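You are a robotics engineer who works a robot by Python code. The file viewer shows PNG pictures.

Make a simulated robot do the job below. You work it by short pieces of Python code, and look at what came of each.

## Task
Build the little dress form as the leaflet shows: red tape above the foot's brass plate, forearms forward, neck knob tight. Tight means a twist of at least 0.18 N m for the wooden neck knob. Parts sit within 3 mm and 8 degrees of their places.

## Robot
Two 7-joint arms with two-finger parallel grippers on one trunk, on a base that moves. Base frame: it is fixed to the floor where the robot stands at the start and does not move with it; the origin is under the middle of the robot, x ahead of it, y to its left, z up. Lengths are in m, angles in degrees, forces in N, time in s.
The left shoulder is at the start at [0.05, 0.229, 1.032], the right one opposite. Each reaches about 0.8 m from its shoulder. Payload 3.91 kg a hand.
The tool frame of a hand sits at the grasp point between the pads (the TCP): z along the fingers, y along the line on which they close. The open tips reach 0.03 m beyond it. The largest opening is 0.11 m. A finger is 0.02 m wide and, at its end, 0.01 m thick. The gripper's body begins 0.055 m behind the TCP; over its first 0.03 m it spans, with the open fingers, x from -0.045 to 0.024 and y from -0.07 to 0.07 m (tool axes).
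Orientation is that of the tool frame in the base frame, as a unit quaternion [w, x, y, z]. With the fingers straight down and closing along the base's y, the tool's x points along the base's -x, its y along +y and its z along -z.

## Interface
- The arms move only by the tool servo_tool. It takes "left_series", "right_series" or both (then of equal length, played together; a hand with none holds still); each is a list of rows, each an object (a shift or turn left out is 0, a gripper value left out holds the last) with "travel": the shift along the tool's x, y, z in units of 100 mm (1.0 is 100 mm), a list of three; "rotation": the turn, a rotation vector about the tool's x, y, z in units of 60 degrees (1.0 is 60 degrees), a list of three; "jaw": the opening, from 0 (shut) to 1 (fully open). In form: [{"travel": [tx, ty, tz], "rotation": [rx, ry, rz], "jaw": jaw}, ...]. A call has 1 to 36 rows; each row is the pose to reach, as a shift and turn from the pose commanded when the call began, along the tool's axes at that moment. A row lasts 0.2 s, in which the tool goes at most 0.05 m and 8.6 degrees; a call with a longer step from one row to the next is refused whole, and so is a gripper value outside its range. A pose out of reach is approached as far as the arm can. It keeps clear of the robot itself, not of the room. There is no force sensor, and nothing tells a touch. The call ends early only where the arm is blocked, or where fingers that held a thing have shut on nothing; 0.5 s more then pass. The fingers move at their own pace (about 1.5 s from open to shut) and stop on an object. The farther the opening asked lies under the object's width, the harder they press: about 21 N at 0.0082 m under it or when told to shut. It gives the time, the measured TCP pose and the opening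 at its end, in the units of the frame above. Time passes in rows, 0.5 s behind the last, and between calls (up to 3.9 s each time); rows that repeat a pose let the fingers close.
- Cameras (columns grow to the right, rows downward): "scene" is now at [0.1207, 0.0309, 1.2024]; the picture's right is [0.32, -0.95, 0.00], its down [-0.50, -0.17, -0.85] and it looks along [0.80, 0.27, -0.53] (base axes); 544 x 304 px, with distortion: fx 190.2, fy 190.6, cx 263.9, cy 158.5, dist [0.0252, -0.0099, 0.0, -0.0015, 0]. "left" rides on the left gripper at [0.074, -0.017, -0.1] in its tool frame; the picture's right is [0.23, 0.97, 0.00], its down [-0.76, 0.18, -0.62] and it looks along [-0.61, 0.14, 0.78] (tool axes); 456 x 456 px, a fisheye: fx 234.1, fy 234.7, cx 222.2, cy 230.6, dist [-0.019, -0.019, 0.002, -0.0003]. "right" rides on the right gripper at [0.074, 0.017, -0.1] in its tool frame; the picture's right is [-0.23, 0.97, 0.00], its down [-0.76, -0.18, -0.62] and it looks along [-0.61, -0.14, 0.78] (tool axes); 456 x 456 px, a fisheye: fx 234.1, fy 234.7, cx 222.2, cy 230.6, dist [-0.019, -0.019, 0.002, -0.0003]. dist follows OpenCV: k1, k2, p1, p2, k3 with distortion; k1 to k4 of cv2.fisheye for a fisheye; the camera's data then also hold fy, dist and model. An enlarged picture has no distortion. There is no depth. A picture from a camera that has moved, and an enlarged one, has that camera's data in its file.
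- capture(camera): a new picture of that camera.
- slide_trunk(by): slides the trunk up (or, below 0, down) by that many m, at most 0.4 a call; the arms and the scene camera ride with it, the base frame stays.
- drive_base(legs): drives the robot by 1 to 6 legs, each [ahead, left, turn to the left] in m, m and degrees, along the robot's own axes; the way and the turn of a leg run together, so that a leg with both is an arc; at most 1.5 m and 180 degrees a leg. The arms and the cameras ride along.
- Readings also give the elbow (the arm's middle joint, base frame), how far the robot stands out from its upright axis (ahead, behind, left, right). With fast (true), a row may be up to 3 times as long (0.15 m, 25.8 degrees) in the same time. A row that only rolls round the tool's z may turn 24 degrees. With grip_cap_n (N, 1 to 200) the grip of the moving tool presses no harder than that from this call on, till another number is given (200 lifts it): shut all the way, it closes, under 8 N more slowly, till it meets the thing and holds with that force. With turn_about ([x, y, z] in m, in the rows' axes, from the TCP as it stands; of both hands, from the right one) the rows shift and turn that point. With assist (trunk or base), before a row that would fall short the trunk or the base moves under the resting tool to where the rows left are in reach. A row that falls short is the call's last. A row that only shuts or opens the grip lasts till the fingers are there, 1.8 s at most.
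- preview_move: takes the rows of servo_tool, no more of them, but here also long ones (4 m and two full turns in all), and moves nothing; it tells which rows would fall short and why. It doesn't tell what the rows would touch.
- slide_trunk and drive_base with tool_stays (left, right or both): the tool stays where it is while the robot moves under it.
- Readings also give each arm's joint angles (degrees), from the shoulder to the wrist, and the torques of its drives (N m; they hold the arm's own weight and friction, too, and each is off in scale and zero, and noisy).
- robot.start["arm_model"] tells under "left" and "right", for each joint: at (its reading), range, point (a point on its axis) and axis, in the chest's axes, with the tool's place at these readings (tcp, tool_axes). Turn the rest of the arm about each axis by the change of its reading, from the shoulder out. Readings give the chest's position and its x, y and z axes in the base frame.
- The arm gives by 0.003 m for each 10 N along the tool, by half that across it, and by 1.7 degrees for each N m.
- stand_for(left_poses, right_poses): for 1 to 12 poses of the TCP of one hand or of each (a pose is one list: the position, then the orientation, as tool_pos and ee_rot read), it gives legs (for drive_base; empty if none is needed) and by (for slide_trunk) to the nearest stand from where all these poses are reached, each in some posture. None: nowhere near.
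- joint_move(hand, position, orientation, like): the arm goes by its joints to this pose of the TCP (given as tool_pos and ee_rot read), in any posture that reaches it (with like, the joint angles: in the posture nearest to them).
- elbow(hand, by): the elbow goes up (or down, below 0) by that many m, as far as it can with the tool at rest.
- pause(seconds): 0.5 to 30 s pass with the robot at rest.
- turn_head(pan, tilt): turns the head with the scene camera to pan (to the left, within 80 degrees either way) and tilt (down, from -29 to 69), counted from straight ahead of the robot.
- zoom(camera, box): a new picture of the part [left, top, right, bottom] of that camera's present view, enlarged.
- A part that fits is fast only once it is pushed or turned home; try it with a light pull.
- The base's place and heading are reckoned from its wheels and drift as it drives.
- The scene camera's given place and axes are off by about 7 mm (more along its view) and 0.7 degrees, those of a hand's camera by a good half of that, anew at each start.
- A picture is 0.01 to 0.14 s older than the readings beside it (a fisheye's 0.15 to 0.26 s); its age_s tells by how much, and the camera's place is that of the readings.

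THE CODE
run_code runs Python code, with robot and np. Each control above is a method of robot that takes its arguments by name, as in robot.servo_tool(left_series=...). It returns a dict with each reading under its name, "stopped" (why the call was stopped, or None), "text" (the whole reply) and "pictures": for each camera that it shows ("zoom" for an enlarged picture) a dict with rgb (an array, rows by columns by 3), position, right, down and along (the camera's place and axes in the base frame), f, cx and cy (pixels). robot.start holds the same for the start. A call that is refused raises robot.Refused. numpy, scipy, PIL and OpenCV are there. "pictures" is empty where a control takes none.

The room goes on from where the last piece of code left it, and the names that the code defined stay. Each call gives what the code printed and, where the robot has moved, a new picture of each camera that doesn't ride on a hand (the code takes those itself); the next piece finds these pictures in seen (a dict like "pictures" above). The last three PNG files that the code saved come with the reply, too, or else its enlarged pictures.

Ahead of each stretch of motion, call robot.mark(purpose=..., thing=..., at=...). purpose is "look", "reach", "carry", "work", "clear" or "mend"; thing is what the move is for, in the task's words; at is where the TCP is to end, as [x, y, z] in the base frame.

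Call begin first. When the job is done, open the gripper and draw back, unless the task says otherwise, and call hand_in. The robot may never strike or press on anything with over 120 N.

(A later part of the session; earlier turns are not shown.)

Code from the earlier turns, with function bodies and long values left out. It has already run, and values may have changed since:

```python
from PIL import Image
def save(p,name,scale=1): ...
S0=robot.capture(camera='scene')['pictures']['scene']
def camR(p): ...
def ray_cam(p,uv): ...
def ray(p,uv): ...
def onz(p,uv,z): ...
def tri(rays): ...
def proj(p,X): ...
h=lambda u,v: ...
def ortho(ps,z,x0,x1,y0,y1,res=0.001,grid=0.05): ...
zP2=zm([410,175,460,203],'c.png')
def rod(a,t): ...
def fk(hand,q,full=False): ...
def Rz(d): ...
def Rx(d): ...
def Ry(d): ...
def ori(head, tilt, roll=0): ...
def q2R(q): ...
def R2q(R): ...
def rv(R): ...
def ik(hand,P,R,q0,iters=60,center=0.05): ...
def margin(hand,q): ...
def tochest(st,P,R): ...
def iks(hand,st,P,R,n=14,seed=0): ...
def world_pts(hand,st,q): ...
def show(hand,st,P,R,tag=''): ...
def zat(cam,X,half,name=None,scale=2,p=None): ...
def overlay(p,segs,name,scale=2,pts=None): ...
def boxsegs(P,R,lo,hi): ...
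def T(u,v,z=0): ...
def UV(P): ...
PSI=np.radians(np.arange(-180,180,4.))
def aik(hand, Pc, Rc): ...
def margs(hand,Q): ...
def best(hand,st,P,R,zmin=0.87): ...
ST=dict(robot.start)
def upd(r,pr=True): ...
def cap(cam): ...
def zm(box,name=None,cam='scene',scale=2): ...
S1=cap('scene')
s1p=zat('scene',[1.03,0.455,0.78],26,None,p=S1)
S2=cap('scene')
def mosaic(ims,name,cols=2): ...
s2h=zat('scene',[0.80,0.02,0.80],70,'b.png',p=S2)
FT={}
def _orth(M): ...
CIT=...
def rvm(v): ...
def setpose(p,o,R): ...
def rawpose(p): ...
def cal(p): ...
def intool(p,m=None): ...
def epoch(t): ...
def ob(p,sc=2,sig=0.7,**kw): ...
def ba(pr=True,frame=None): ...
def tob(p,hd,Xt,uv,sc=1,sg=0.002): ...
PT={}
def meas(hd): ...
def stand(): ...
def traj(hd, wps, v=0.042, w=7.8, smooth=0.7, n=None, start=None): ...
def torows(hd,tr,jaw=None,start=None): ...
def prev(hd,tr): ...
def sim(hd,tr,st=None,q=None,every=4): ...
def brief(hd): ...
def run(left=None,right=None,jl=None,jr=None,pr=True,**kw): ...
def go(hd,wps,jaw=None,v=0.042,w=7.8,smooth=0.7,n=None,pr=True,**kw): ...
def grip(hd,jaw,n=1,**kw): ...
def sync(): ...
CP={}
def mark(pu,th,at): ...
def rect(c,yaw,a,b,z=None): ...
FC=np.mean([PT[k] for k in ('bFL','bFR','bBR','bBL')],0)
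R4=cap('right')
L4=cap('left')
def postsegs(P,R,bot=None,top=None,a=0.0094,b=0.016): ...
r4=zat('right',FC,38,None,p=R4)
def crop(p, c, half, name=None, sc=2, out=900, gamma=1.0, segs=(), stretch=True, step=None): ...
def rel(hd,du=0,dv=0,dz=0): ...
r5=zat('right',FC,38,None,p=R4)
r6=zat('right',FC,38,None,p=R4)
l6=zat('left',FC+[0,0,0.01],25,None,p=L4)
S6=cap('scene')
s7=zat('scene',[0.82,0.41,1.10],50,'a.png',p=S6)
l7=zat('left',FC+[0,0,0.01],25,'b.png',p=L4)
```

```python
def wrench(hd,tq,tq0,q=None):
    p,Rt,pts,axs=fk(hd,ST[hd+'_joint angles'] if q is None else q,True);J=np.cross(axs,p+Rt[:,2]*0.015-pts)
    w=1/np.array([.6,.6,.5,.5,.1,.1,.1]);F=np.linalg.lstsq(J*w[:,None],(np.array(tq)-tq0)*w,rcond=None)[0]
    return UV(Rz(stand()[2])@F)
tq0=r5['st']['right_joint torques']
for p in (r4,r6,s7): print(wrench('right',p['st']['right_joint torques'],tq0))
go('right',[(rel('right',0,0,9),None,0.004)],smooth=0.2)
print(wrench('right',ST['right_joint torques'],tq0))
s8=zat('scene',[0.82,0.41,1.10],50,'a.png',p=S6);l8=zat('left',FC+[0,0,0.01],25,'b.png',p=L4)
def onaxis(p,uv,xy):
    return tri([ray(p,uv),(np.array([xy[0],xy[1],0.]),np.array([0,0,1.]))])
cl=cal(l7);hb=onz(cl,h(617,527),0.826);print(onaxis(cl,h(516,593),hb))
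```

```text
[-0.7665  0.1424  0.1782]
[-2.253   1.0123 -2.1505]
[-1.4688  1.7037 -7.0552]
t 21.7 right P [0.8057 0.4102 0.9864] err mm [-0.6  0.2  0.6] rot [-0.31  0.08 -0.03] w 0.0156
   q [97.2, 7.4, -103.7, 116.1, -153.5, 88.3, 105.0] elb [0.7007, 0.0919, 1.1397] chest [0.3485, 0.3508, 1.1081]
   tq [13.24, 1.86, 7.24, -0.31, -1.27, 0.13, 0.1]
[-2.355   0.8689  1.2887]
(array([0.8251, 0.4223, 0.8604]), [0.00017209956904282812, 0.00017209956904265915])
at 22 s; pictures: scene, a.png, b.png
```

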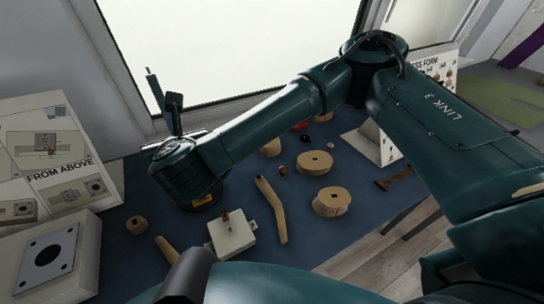

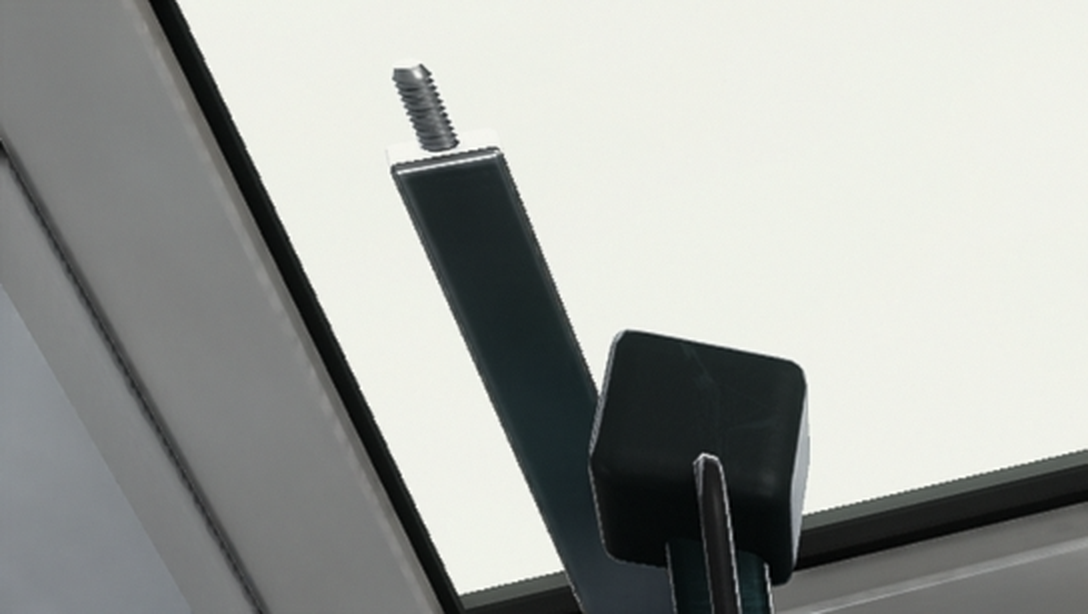

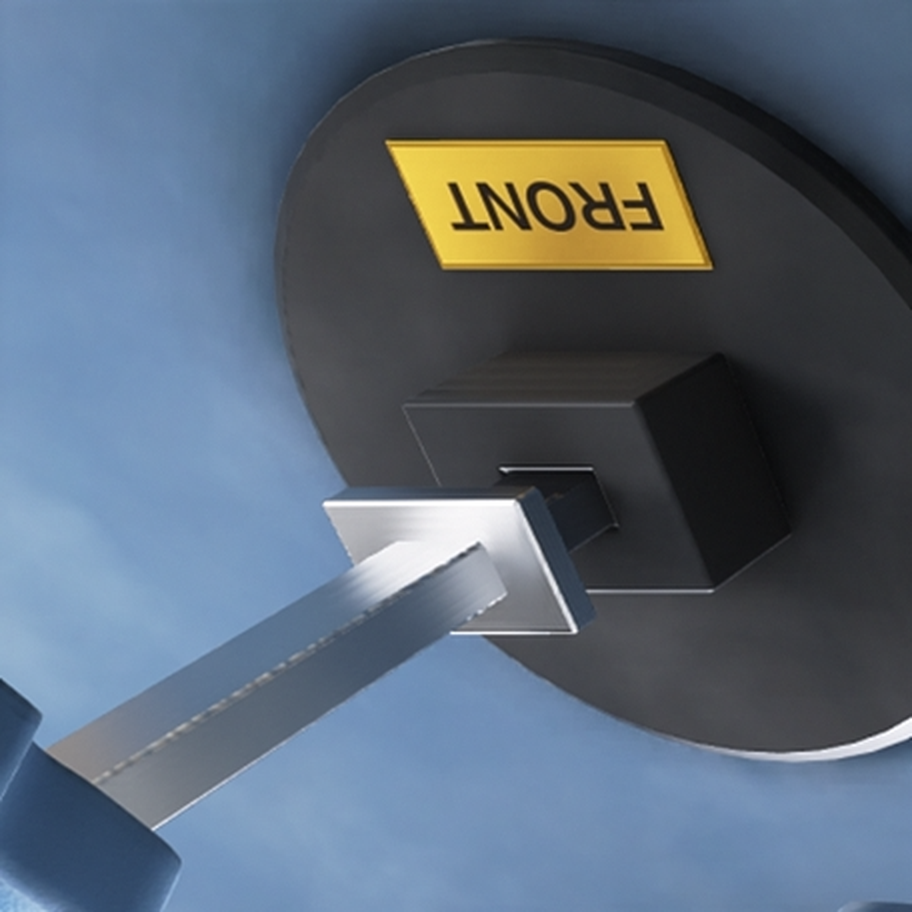

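```python
import os;print(sorted(os.listdir('.')))
c=cal(zP2);z=PT['eN'][2];print(np.linalg.norm(onz(c,h(387,351),z)-onz(c,h(902,396),z)),np.linalg.norm(onz(c,h(329,281),z)-onz(c,h(829,324),z)))
save(S6,'a.png',2)
```

```text
['.link', '.mark', '.new', '.shown', 'a.png', 'b.png', 'c.png', 'now.json', 'pics', 'printed.txt']
0.06718842403162528 0.06671850025208508
at 22 s; pictures: a.png
```

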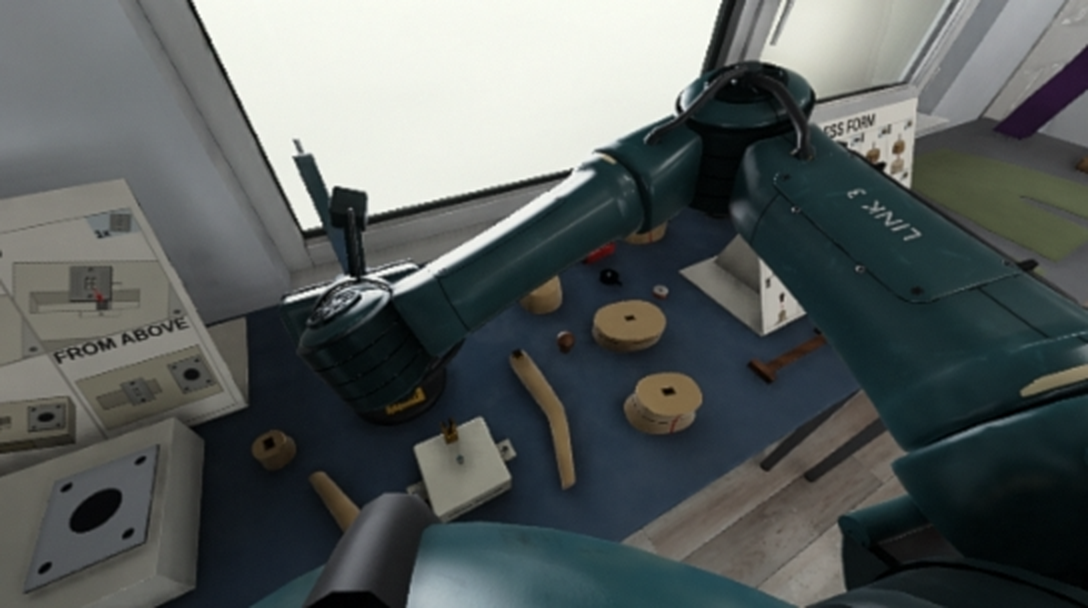

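```python
fs=sorted(os.listdir('pics'));print(fs[:14])
zs=[f for f in fs if 'zoom' in f]
im=np.array(Image.open('pics/'+zs[4]).convert('RGB'));crop({'rgb':im},(225,320),120,'a.png',stretch=False)
im=np.array(Image.open('pics/'+zs[8]).convert('RGB'));crop({'rgb':im},(165,260),160,'b.png',stretch=False)
```

```text
['000_left.json', '000_left.png', '000_right.json', '000_right.png', '000_scene.json', '000_scene.png', '001_scene.json', '001_scene.png', '002_zoom.json', '002_zoom.png', '003_zoom.json', '003_zoom.png', '004_zoom.json', '004_zoom.png']
Traceback (most recent call last):
  File "code38", line 4, in <module>
    im=np.array(Image.open('pics/'+zs[4]).convert('RGB'));crop({'rgb':im},(225,320),120,'a.png',stretch=False)
                ~~~~~~~~~~^^^^^^^^^^^^^^^
PIL.UnidentifiedImageError: cannot identify image file 'pics/004_zoom.json'
at 22 s; pictures: none, as the robot has not moved
```

```python
zs=[f for f in fs if f.endswith('zoom.png')]
im=np.array(Image.open('pics/'+zs[4]).convert('RGB'));crop({'rgb':im},(225,320),120,'a.png',stretch=False)
im=np.array(Image.open('pics/'+zs[8]).convert('RGB'));crop({'rgb':im},(165,260),160,'b.png',stretch=False)
```

```text
at 22 s; pictures: a.png, b.png
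```

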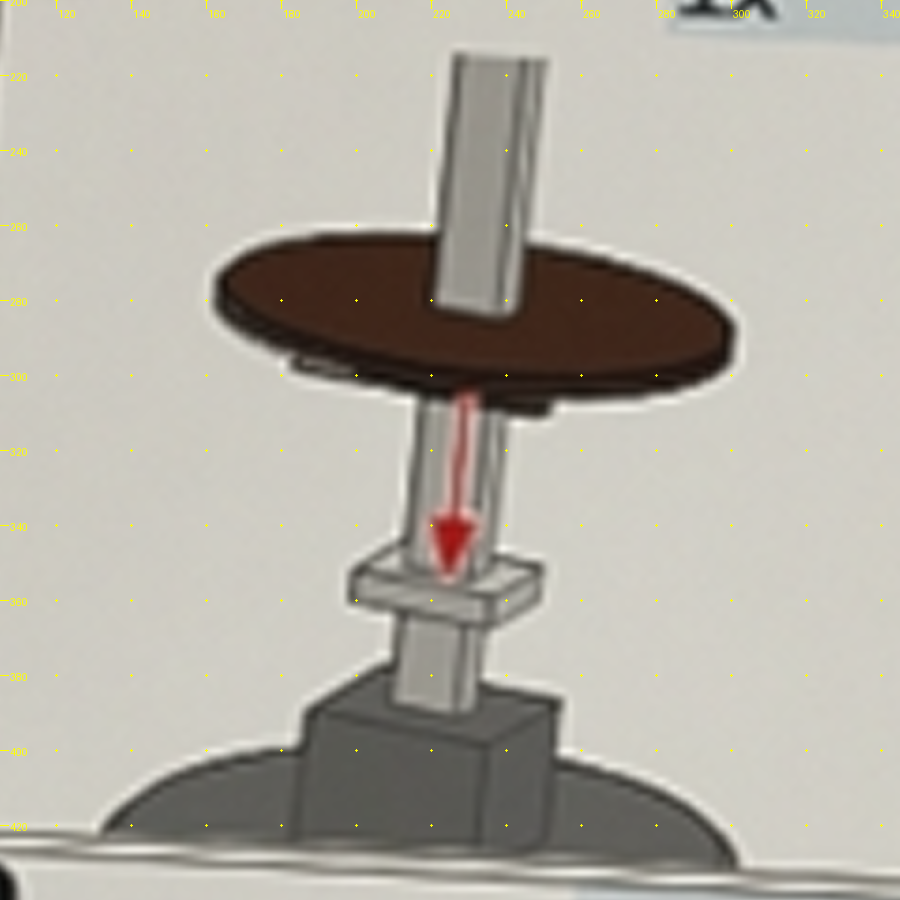

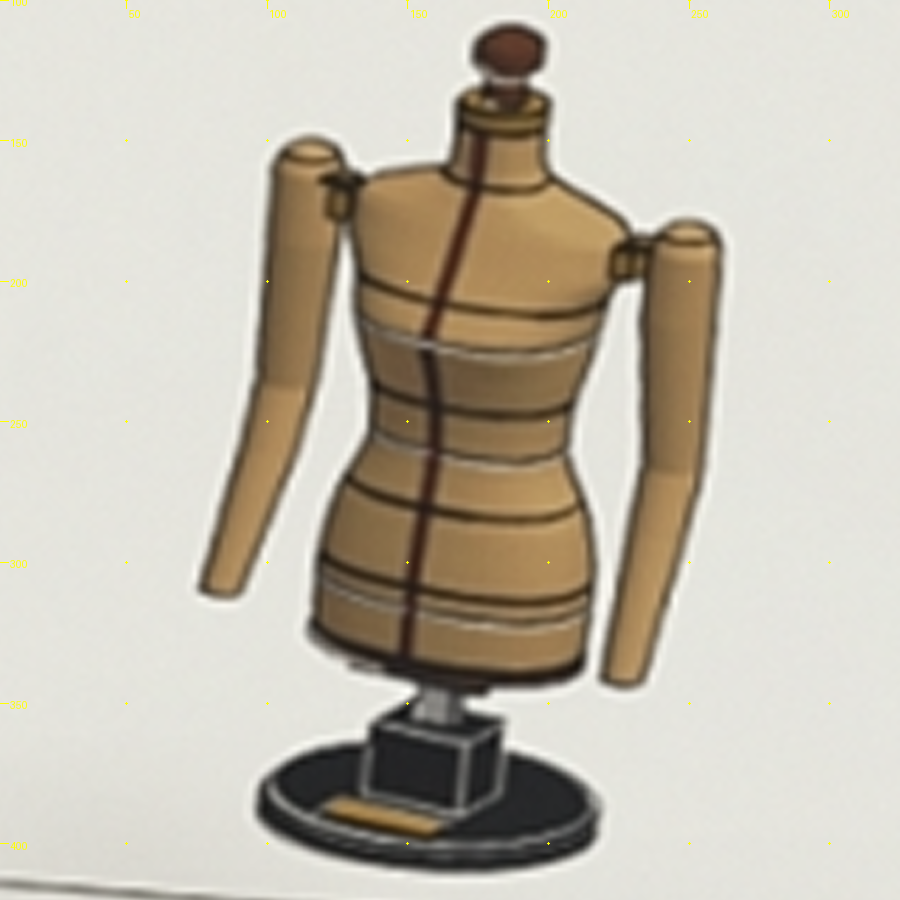

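```python
go('right',[(rel('right',0,0,-17),None,0.005)],smooth=0.2)
print(wrench('right',ST['right_joint torques'],tq0))
s9=zat('scene',[0.82,0.41,1.10],50,'a.png',p=S6);l9=zat('left',FC+[0,0,0.01],25,'b.png',p=L4)
```

```text
t 22.8 right P [0.8045 0.4095 0.981 ] err mm [-1.8 -0.5 12.2] rot [ 0.22 -1.78 -0.35] w 0.0158
   q [96.7, 6.8, -105.7, 116.1, -156.5, 88.8, 107.0] elb [0.7027, 0.0951, 1.1392] chest [0.3461, 0.3505, 1.1086]
   tq [3.11, 0.05, -1.33, 1.69, 2.59, -1.4, 0.34]
[ -2.5086   2.4063 -21.3545]
at 23 s; pictures: scene, a.png, b.png
```

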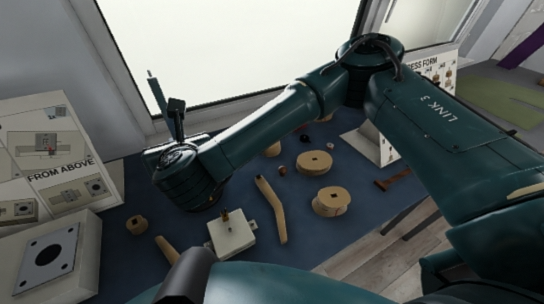

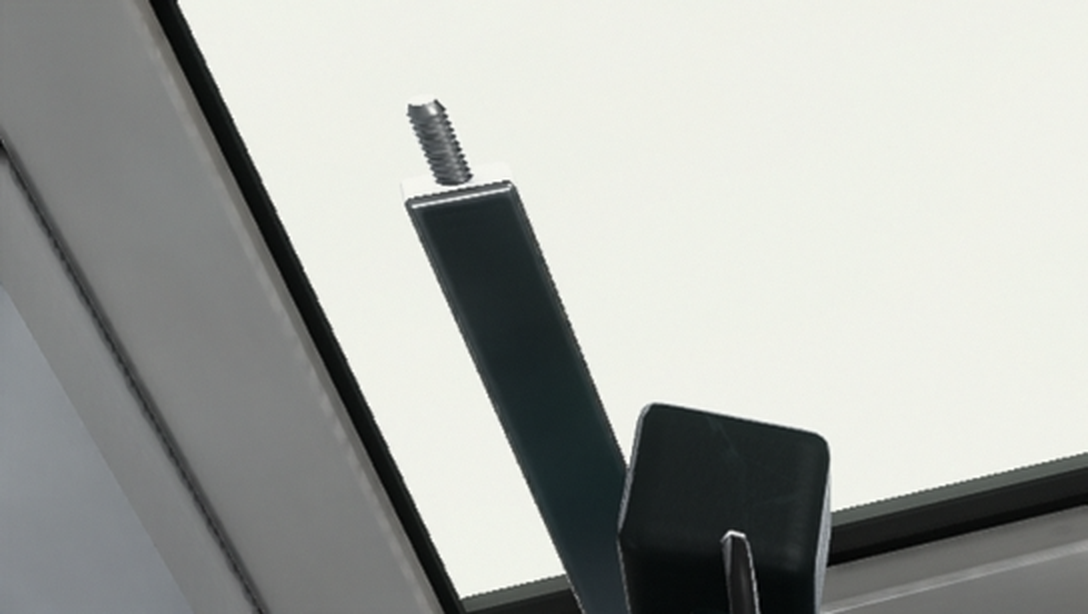

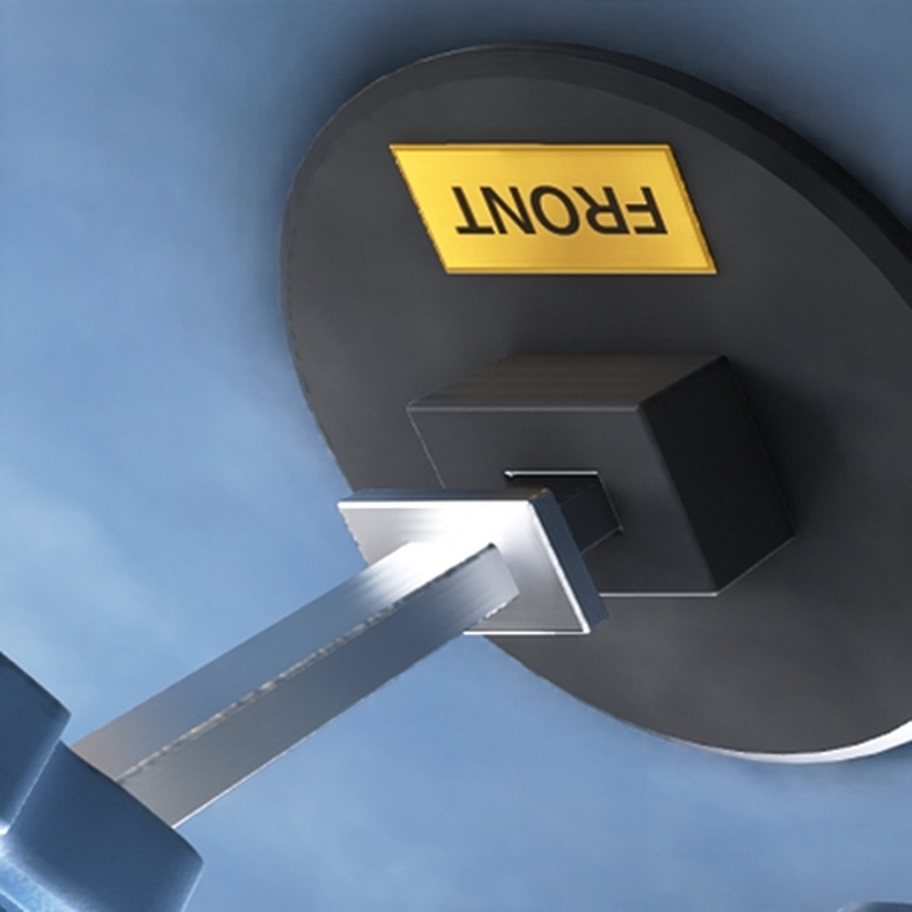

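```python
go('right',[(rel('right',0,0,15),None,0.006)],smooth=0.2)
print(wrench('right',ST['right_joint torques'],tq0))
s10=zat('scene',[0.82,0.41,1.10],50,'a.png',p=S6)
# the other leaflet's right edge, for clearance
print(tri([ray(cal(S1),(229.5,124)),ray(cal(S2),(63,90)),ray(cal(S0),(201,75))]),PT['feed'])
c=cal(FT['right',1]);ortho([c],PT['plate'][2],0.93,1.07,0.36,0.51,0.0002,0.02).save('b.png');save(s1p,'c.png',2);print(PT['plate'])
```

```text
t 23.8 right P [0.8058 0.4097 0.9837] err mm [-0.5 -0.3 -0.1] rot [-0.11 -0.06  0.1 ] w 0.0158
   q [97.4, 7.3, -104.3, 116.1, -153.9, 88.1, 105.6] elb [0.6982, 0.0943, 1.1465] chest [0.3478, 0.3497, 1.108]
   tq [13.09, 1.61, 7.14, 0.32, -1.33, 0.07, 0.24]
[-3.4806  1.1856  1.7939]
(array([0.9854, 0.6528, 1.0455]), [0.002638070443809824, 0.005196806950047897, 0.003588025318379341]) [0.836  0.6178 0.783 ]
[0.9982 0.4384 0.7965]
at 24 s; pictures: scene, a.png, b.png, c.png
```

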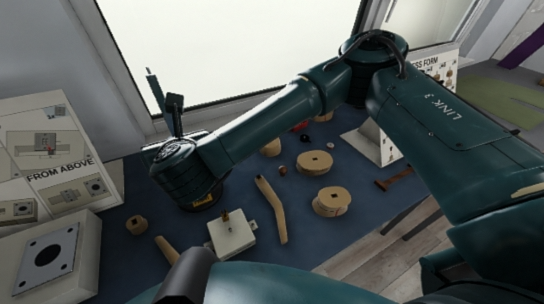

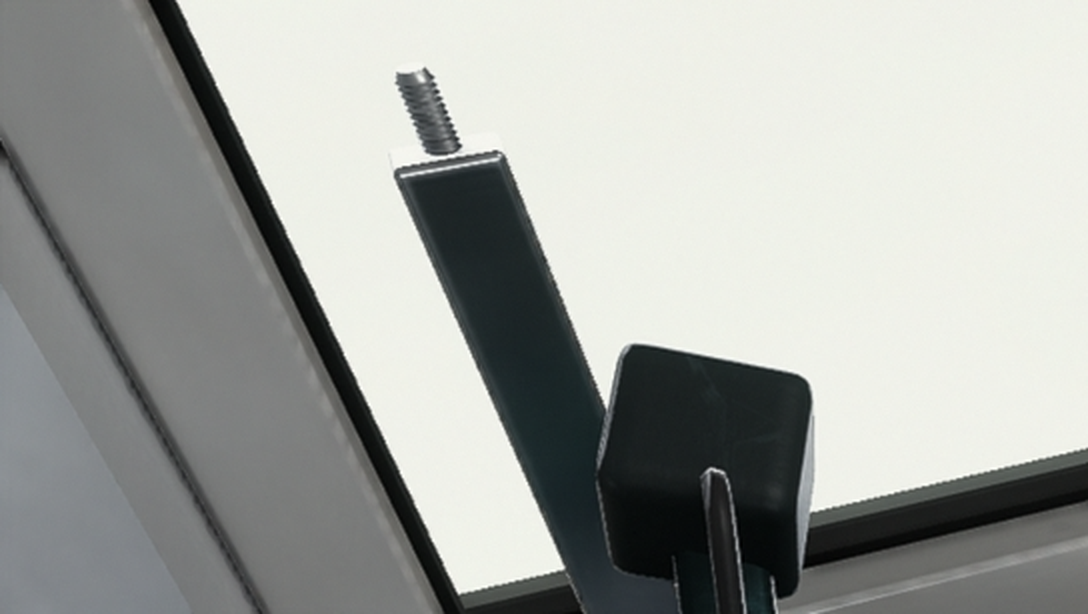

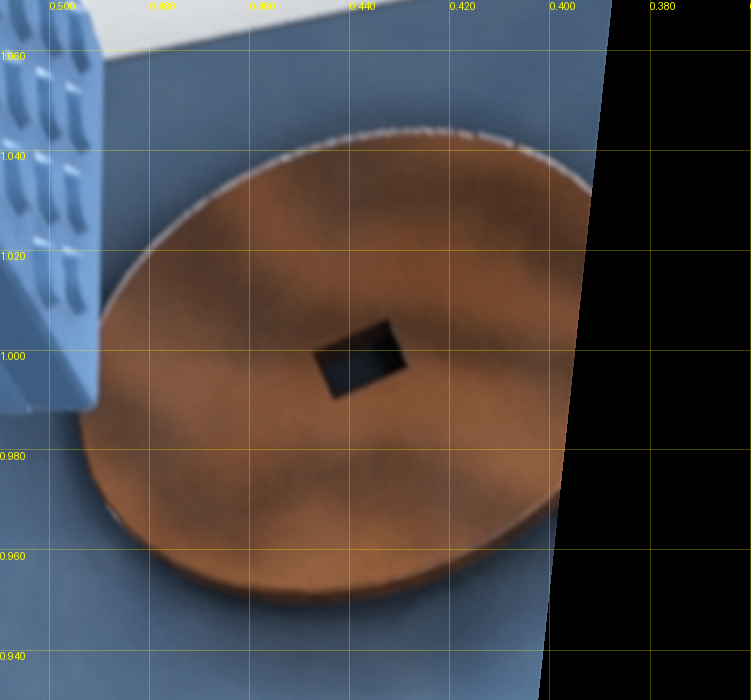

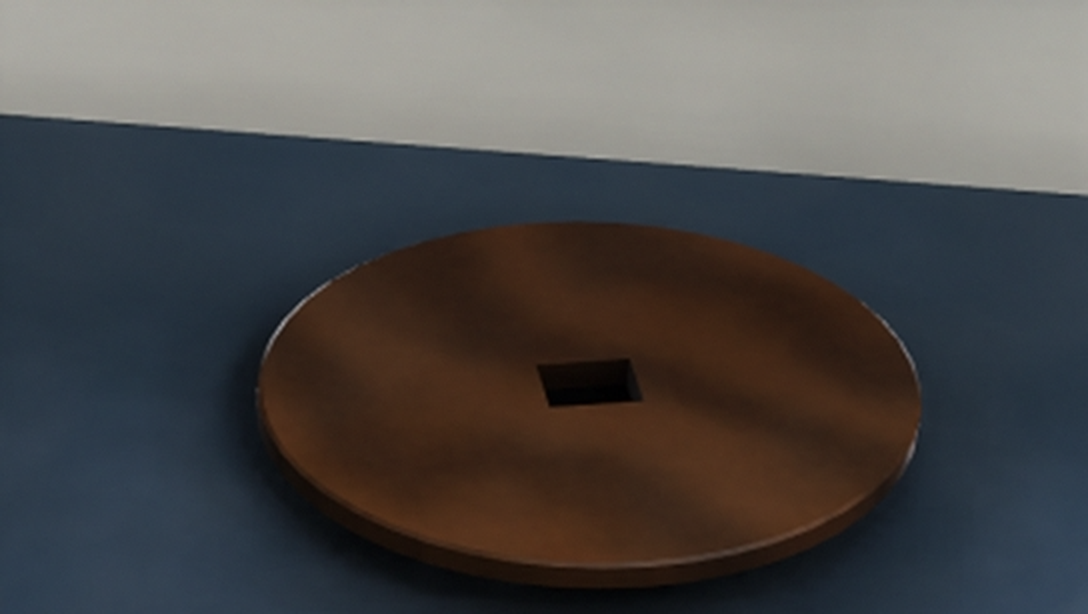

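```python
ortho([cal(s2h)],PT['hip'][2],0.76,0.88,-0.03,0.12,0.0002,0.02).save('a.png');print(PT['hip'])
def allsol(hd,P,R,st=None,step=3,mmin=0):
    st=st or stand();o=aik(hd,*tochest(st,P,R))
    if o is None: print('out of reach');return
    Q,E,W=o;m=margs(hd,Q)
    for i in range(0,len(Q),step):
        for k in range(4):
            if m[i,k]>mmin: print(round(np.degrees(PSI[i])),np.round(Q[i,k]),round(m[i,k]),(Rz(st[2])@E[i]+[st[0],st[1],st[3]]).round(2))
for th in (45,):
    allsol('right',[0.82,0.055,0.81],ori(-90,th),step=2);print()
allsol('left',[0.99,0.45,0.81],ori(-55,45),step=5)
```

```text
[0.8226 0.0442 0.8134]
-20 [ 25. -18.   5.  89. 114. 101.  70.] 5 [0.54 0.21 0.85]
-20 [  25.  -18.    5.   89.  -66. -101. -110.] 5 [0.54 0.21 0.85]
-12 [ 25. -13.  -1.  89. 120. 107.  73.] 8 [0.54 0.19 0.84]
-12 [  25.  -13.   -1.   89.  -60. -107. -107.] 8 [0.54 0.19 0.84]
-4 [ 25.  -7.  -7.  89. 127. 111.  76.] 4 [0.54 0.16 0.84]
-4 [  25.   -7.   -7.   89.  -53. -111. -104.] 4 [0.54 0.16 0.84]
92 [  74.   33.  -97.   89. -128.  112.  145.] 3 [ 0.65 -0.04  1.03]
92 [  74.   33.  -97.   89.   52. -112.  -35.] 3 [ 0.65 -0.04  1.03]
100 [  80.   32. -106.   89. -122.  108.  149.] 7 [ 0.66 -0.04  1.06]
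100 [  80.   32. -106.   89.   58. -108.  -31.] 7 [ 0.66 -0.04  1.06]
108 [  86.   30. -115.   89. -115.  103.  152.] 12 [ 0.66 -0.03  1.08]
108 [  86.   30. -115.   89.   65. -103.  -28.] 12 [ 0.66 -0.03  1.08]
116 [  92.   28. -124.   89. -109.   97.  154.] 18 [ 0.67 -0.02  1.11]
116 [  92.   28. -124.   89.   71.  -97.  -26.] 18 [ 0.67 -0.02  1.11]
124 [  97.   24. -131.   89. -103.   92.  155.] 16 [ 0.68 -0.    1.13]
124 [  97.   24. -131.   89.   77.  -92.  -25.] 16 [ 0.68 -0.    1.13]
132 [ 101.   20. -139.   89.  -98.   86.  156.] 8 [0.68 0.02 1.15]
132 [ 101.   20. -139.   89.   82.  -86.  -24.] 8 [0.68 0.02 1.15]
140 [ 104.   16. -146.   89.  -92.   81.  157.] 1 [0.69 0.04 1.17]
140 [ 104.   16. -146.   89.   88.  -81.  -23.] 1 [0.69 0.04 1.17]

-140 [  98.  -20.  145.   65.  111.   57. -117.] 2 [0.69 0.47 1.13]
-140 [ 98. -20. 145.  65. -69. -57.  63.] 2 [0.69 0.47 1.13]
-40 [ 46. -20.  35.  65.   5. -85. 107.] 3 [0.63 0.47 0.92]
-20 [  42.  -11.   17.   65. -160.   82.  -62.] 4 [0.62 0.52 0.89]
-20 [ 42. -11.  17.  65.  20. -82. 118.] 12 [0.62 0.52 0.89]
0 [  40.   -0.   -0.   65. -145.   77.  -52.] 19 [0.62 0.57 0.88]
0 [ 40.  -0.  -0.  65.  35. -77. 128.] 23 [0.62 0.57 0.88]
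20 [  42.   10.  -18.   65. -130.   70.  -44.] 33 [0.62 0.62 0.89]
20 [ 42.  10. -18.  65.  50. -70. 136.] 33 [0.62 0.62 0.89]
40 [  47.   20.  -36.   65. -116.   61.  -37.] 43 [0.63 0.66 0.92]
40 [ 47.  20. -36.  65.  64. -61. 143.] 29 [0.63 0.66 0.92]
60 [  55.   27.  -56.   65. -102.   50.  -33.] 50 [0.65 0.7  0.95]
60 [ 55.  27. -56.  65.  78. -50. 147.] 25 [0.65 0.7  0.95]
80 [ 66.  31. -78.  65. -86.  39. -32.] 54 [0.66 0.71 1.  ]
80 [ 66.  31. -78.  65.  94. -39. 148.] 24 [0.66 0.71 1.  ]
100 [  78.   31. -102.   65.  -65.   29.  -37.] 45 [0.68 0.71 1.05]
100 [  78.   31. -102.   65.  115.  -29.  143.] 29 [0.68 0.71 1.05]
120 [  90.   27. -124.   65.  -32.   21.  -54.] 23 [0.69 0.7  1.09]
120 [  90.   27. -124.   65.  148.  -21.  126.] 16 [0.69 0.7  1.09]
140 [  98.   19. -145.   65.   15.   19.  -86.] 2 [0.7  0.66 1.13]
at 24 s; pictures: a.png
```

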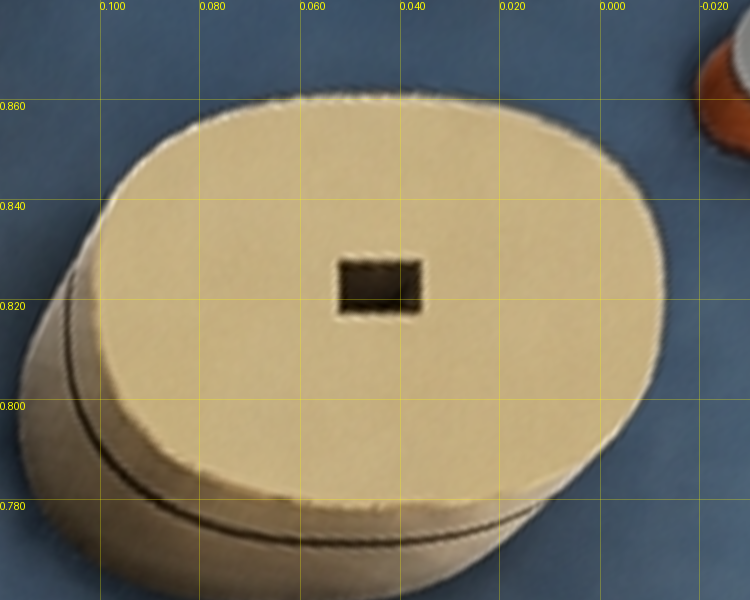

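```python
ZT=0.780
def graspP(c,R,zlow,ahead=0.0):
    # TCP so that the fingertips' lowest corner is zlow above the table, 'ahead' past the point c along the heading
    cs=[np.array([sx*0.0095,0,0.029]) for sx in (1,-1)];k=min(cs,key=lambda k:(R@k)[2])
    hd_=R[:,2]*[1,1,0];hd_=hd_/(np.linalg.norm(hd_)+1e-9)
    return np.array([c[0],c[1],ZT+zlow])+hd_*ahead-R@k
Rpl=ori(-55,46);Ppl=graspP(PT['plate'],Rpl,0.002)
Rh=ori(-90,46);Ph=graspP([0.8198,0.0442],Rh,0.004,0.008)
print(Ppl,Ph)
Pr,Rr=CP['right'];Prel=Pr-[0,0,0.005]
trR=traj('right',[(Prel-Rr[:,2]*0.05,Rr,0.025),([0.80,0.20,0.98],ori(-35,52)),(Ph+[0,0.01,0.06],Rh)],start=(Prel,Rr));prev('right',trR);sim('right',trR)
trL=traj('left',[([0.86,0.58,1.10],ori(-55,46)@Rz(50)),([0.965,0.485,0.97],Rpl),(Ppl+[0,0,0.05],Rpl,0.03)]);prev('left',trL);sim('left',trL,every=2)
def segd(p1,q1,p2,q2):
    s=np.linspace(0,1,40)[:,None];A=p1+s*(q1-p1);B=p2+s*(q2-p2);return np.linalg.norm(A[:,None]-B[None],axis=2).min()
def handpts(hd,w=0.11):
    sy=-1 if hd=='left' else 1;pts=[]
    def box(lo,hi,R=np.eye(3),o=np.zeros(3)):
        g=np.stack(np.meshgrid(*[np.linspace(a,b,max(2,int((b-a)/0.006)+1)) for a,b in zip(lo,hi)]),-1).reshape(-1,3);pts.append(g@R.T+o)
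    box((-.01,w/2,-.055),(.01,w/2+.012,.03));box((-.01,-w/2-.012,-.055),(.01,-w/2,.03));box((-.024,-.07,-.1),(.024,.07,-.055));box((-.045,-.03,-.1),(0,.03,-.07))
    box((-.013,-.013,-.031),(.013,.013,0),CIT[hd][1],CIT[hd][0])
    a=np.linspace(0,2*np.pi,24);pts.append(np.array([[.042*np.cos(t),.042*np.sin(t),z] for t in a for z in np.linspace(-.23,-.1,14)]))
    return np.vstack(pts)
def clear_seg(hd,P,R,a,b,w=0.11):
    X=handpts(hd,w)@R.T+P;a=np.array(a);b=np.array(b);t=np.clip((X-a)@(b-a)/((b-a)@(b-a)),0,1);return np.linalg.norm(X-a-t[:,None]*(b-a),axis=1).min()
FC=np.mean([PT[k] for k in ('bFL','bFR','bBR','bBL')],0);POST=(FC,FC+[0,0,0.305]);FEED=(np.array([0.836,0.618,0.78]),np.array([0.985,0.653,1.045]));print(FC)
print([(round(clear_seg('left',P,R,*POST),3),round(clear_seg('left',P,R,*FEED),3)) for P,R in trL])
print([round(clear_seg('right',P,R,*POST,0.07),3) for P,R in trR])
```

```text
[0.99   0.4501 0.809 ] [0.8198 0.0505 0.811 ]
right 17 rows: every row is in reach
0 [  98.    7. -105.  117. -154.   89.  107.] m 10 e 0.0 elb [0.7  0.09 1.15]
4 [ 103.   12. -105.  126. -140.  102.  119.] m 13 e 0.0 elb [0.69 0.07 1.17]
8 [ 106.   25. -108.  122. -125.  106.  128.] m 9 e 0.0 elb [0.67 0.   1.18]
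12 [ 101.   28. -115.  109. -116.  108.  144.] m 7 e 0.0 elb [ 0.67 -0.02  1.15]
16 [  96.   30. -117.   94. -108.  106.  151.] m 9 e 0.0 elb [ 0.66 -0.03  1.13]
left 24 rows: left hand would fall short: row 21, 22, 23, 24 (row 21: joint 1, 2 at its end (1 is at the shoulder); short by 0.027 m and 0.0 degrees; another posture of the arm reaches the last pose; with assist the robot looks for a place from which the rows are in reach)
0 [ -5. 124.  27. 106. 130. -97.  31.] m 18 e 0.0 elb [0.44 0.83 1.29]
2 [-10. 125.  29. 102. 135. -91.  41.] m 22 e 0.0 elb [0.46 0.83 1.29]
4 [-16. 124.  30. 100. 139. -84.  51.] m 23 e 0.0 elb [0.48 0.83 1.28]
6 [-20. 123.  33.  99. 141. -75.  62.] m 23 e 0.0 elb [0.49 0.83 1.27]
8 [-25. 122.  35.  99. 142. -65.  74.] m 22 e 0.0 elb [0.5  0.83 1.26]
10 [-29. 121.  37. 101. 142. -54.  86.] m 22 e 0.0 elb [0.51 0.83 1.25]
12 [-35. 124.  38. 101. 141. -42.  99.] m 23 e 0.0 elb [0.53 0.83 1.25]
14 [-45. 130.  41.  98. 143. -35. 111.] m 17 e 0.0 elb [0.57 0.8  1.25]
16 [-54. 137.  43.  92. 146. -30. 123.] m 10 e 0.0 elb [0.61 0.77 1.23]
18 [-64. 143.  46.  84. 148. -27. 134.] m 2 e 0.0 elb [0.64 0.75 1.21]
19 [-64. 145.  43.  84. 154. -23. 131.] m 2 e 0.015 elb [0.65 0.74 1.21]
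20 [-64. 145.  40.  87. 158. -18. 128.] m 2 e 0.039 elb [0.65 0.74 1.21]
21 [-64. 145.  38.  89. 162. -15. 123.] m 2 e 0.063 elb [0.65 0.74 1.21]
22 [-64. 145.  36.  91. 162. -12. 123.] m 2 e 0.086 elb [0.65 0.74 1.21]
23 [-64. 145.  36.  92. 162. -11. 123.] m 2 e 0.095 elb [0.65 0.74 1.21]
[0.8197 0.4149 0.8285]
[(np.float64(0.231), np.float64(0.271)), (np.float64(0.214), np.float64(0.256)), (np.float64(0.199), np.float64(0.24)), (np.float64(0.185), np.float64(0.225)), (np.float64(0.17), np.float64(0.21)), (np.float64(0.159), np.float64(0.195)), (np.float64(0.152), np.float64(0.182)), (np.float64(0.149), np.float64(0.168)), (np.float64(0.149), np.float64(0.156)), (np.float64(0.153), np.float64(0.144)), (np.float64(0.157), np.float64(0.134)), (np.float64(0.15), np.float64(0.125)), (np.float64(0.131), np.float64(0.113)), (np.float64(0.111), np.float64(0.102)), (np.float64(0.095), np.float64(0.081)), (np.float64(0.084), np.float64(0.066)), (np.float64(0.082), np.float64(0.057)), (np.float64(0.086), np.float64(0.049)), (np.float64(0.087), np.float64(0.051)), (np.float64(0.089), np.float64(0.059)), (np.float64(0.089), np.float64(0.06)), (np.float64(0.09), np.float64(0.053)), (np.float64(0.09), np.float64(0.047)), (np.float64(0.09), np.float64(0.045))]
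[np.float64(0.033), np.float64(0.035), np.float64(0.033), np.float64(0.022), np.float64(0.041), np.float64(0.071), np.float64(0.083), np.float64(0.103), np.float64(0.116), np.float64(0.125), np.float64(0.134), np.float64(0.125), np.float64(0.121), np.float64(0.126), np.float64(0.137), np.float64(0.153), np.float64(0.16)]
at 24 s; pictures: scene
```

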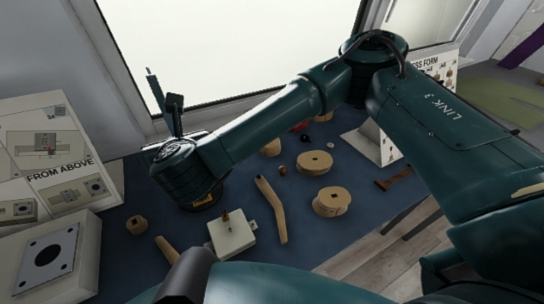

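```python
def near(hd,P,R,like,st=None):
    st=st or stand();Q,E,W=aik(hd,*tochest(st,P,R));m=margs(hd,Q);d=np.linalg.norm(Q-np.array(like),axis=2)+1e3*(m<3);i,k=np.unravel_index(d.argmin(),d.shape);return Q[i,k]
def jpath(hd,q1,q0=None,st=None,n=11):
    st=st or stand();q0=np.array(ST[hd+'_joint angles'] if q0 is None else q0);out=[]
    for s in np.linspace(0,1,n):
        q=q0+s*(np.array(q1)-q0);p,R=fk(hd,q);out.append((Rz(st[2])@p+[st[0],st[1],st[3]],Rz(st[2])@R,world_pts(hd,st,q)[3]))
    return out
Pj=np.array([0.85,0.58,1.14]);qj=near('left',Pj,Rpl,[90,55,-90,100,115,-45,130]);print(qj)
for P,R,E in jpath('left',qj): print(P,E.round(2),round(clear_seg('left',P,R,*POST),3),round(clear_seg('left',P,R,*FEED),3))
trL=traj('left',[([0.97,0.48,0.98],Rpl),(Ppl+[0,0,0.05],Rpl,0.03)],start=(Pj,Rpl));sim('left',trL,q=qj,every=2)
print([(float(round(clear_seg('left',P,R,*POST),3)),float(round(clear_seg('left',P,R,*FEED),3))) for P,R in trL])
```

```text
[109.5147  66.52   -84.1242 100.9949 115.4607 -67.2886 163.6479]
[0.7034 0.6925 1.1527] [0.44 0.83 1.29] 0.236 0.276
[0.7018 0.727  1.15  ] [0.41 0.85 1.26] 0.263 0.26
[0.704  0.7513 1.1401] [0.39 0.86 1.23] 0.284 0.247
[0.7124 0.7636 1.1262] [0.39 0.88 1.19] 0.301 0.234
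[0.7278 0.7629 1.1121] [0.39 0.88 1.16] 0.309 0.217
[0.7491 0.7495 1.1016] [0.41 0.89 1.13] 0.307 0.192
[0.7737 0.7251 1.0973] [0.43 0.89 1.11] 0.291 0.162
[0.7983 0.6921 1.1002] [0.46 0.88 1.11] 0.244 0.131
[0.82   0.6543 1.1095] [0.49 0.87 1.11] 0.194 0.107
[0.8373 0.6155 1.1233] [0.52 0.86 1.13] 0.146 0.099
[0.85 0.58 1.14] [0.54 0.85 1.16] 0.104 0.109
0 [108.  65. -85. 101. 115. -65. 164.] m 8 e 0.0 elb [0.55 0.85 1.16]
2 [102.  58. -89.  96. 110. -56. 163.] m 9 e 0.0 elb [0.59 0.83 1.15]
4 [ 95.  49. -91.  88. 107. -49. 161.] m 11 e 0.0 elb [0.63 0.79 1.13]
6 [ 89.  42. -92.  80. 105. -43. 158.] m 14 e 0.0 elb [0.65 0.76 1.1 ]
8 [ 82.  37. -92.  75. 104. -38. 154.] m 18 e 0.0 elb [0.66 0.74 1.07]
10 [ 78.  34. -92.  70. 104. -36. 151.] m 21 e 0.0 elb [0.67 0.73 1.05]
[(0.097, 0.1), (0.082, 0.087), (0.074, 0.08), (0.078, 0.062), (0.085, 0.055), (0.089, 0.056), (0.09, 0.064), (0.09, 0.062), (0.09, 0.055), (0.09, 0.048), (0.09, 0.045)]
at 24 s; pictures: none, as the robot has not moved
```

```python
Pback=Prel-Rr[:,2]*0.05
mark('clear','post',Pback)
t1=traj('right',[(Prel,Rr,0.005)],smooth=0.2);t2=traj('right',[(Pback,Rr,0.03)],start=(Prel,Rr),smooth=0.4)
run(right=t1+[t1[-1]]+t2,jr=[0]*len(t1)+[0.05]*(1+len(t2)))
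mark('reach','plate',Ppl)
def jmove(hd,P,R,like):
    r=upd(robot.joint_move(hand=hd,position=[float(x) for x in P],orientation=R2q(R),like=[float(x) for x in like]),False);CP[hd]=(np.array(P,float),R);brief(hd)
    if r['stopped']: raise RuntimeError(r['text'])
jmove('left',Pj,Rpl,qj)
trL=traj('left',[([0.97,0.48,0.98],Rpl),(Ppl+[0,0,0.05],Rpl,0.03)],n=14);prev('left',trL)
trR=traj('right',[([0.79,0.20,0.98],ori(-35,52)),(Ph+[0,0.01,0.06],Rh)]);prev('right',trR)
print([float(round(clear_seg('right',P,R,*POST,0.11),3)) for P,R in trR])
```

```text
t 25.9 right P [0.7613 0.4023 1.0019] err mm [-0.6  1.3  2. ] rot [ 0.05 -0.04  0.06] w 0.0499
   q [100.9, 6.5, -102.9, 124.6, -149.7, 95.3, 110.1] elb [0.6982, 0.0977, 1.1627] chest [0.3475, 0.3498, 1.1079]
   tq [11.21, 2.69, 5.09, -0.42, -0.67, 0.18, -0.04]
t 30.1 left P [0.8506 0.5813 1.1398] err mm [ 0.6  1.3 -0.2] rot [ 0.03 -0.16  0.21] w 0.1101
   q [106.2, 66.4, -80.0, 101.2, 113.8, -68.3, 164.5] elb [0.5474, 0.8546, 1.1484] chest [0.3472, 0.3508, 1.1071]
   tq [11.39, -2.28, 8.43, -0.49, 0.1, 0.89, -0.01]
left 14 rows: every row is in reach
right 15 rows: every row is in reach
[0.048, 0.023, 0.025, 0.057, 0.087, 0.107, 0.121, 0.128, 0.139, 0.128, 0.123, 0.127, 0.137, 0.153, 0.16]
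at 30 s; pictures: scene
```

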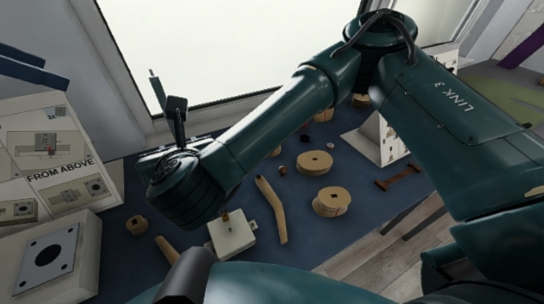

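```python
L11=cap('left');l11t=zat('left',FC+[0,0,0.29],30,None,p=L11);l11f=zat('left',FC+[-0.02,0,-0.01],38,None,p=L11);s11=zat('scene',FC+[0,0,0.29],30,None,p=S6)
trR=traj('right',[([0.77,0.20,0.98],ori(-35,52)),(Ph+[0,0.01,0.06],Rh)])
cl_=[float(round(clear_seg('right',P,R,*POST,0.05),3)) for P,R in traj('right',[([0.77,0.20,0.98],ori(-35,52))],v=0.01,w=2)];print(min(cl_))
assert min(cl_)>0.018
r=prev('right',trR);assert 'every row' in r['text']
run(left=trL,right=trR,jr=[0.05]*5+[0.11]*(len(trR)-5))
L12=cap('left');R12=cap('right');S12=cap('scene')
l12=zat('left',PT['plate'],105,'a.png',p=L12);r12=zat('right',PT['hip'],115,'b.png',p=R12);mosaic([l11t,l11f,s11],'c.png')
```

```text
0.029
right 15 rows: every row is in reach
t 33.5 left P [0.9919 0.4506 0.8594] err mm [1.9 0.5 0.4] rot [ 0.05 -0.1  -0.09] w 0.1101
   q [77.2, 34.1, -90.1, 70.2, 102.7, -36.6, 151.5] elb [0.6694, 0.7276, 1.0489] chest [0.3472, 0.351, 1.1074]
   tq [18.19, -0.23, 8.68, 0.83, 0.19, 0.68, -0.04]
t 33.5 right P [0.8205 0.062  0.8722] err mm [0.7 1.5 1.2] rot [-0.06  0.34 -0.23] w 0.1099
   q [99.5, 28.5, -122.4, 93.4, -104.4, 102.8, 152.2] elb [0.6668, -0.0214, 1.1447] chest [0.3472, 0.351, 1.1074]
   tq [14.19, 0.78, 4.1, -0.51, -0.3, 0.68, 0.07]
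at 34 s; pictures: scene, a.png, b.png, c.png
```

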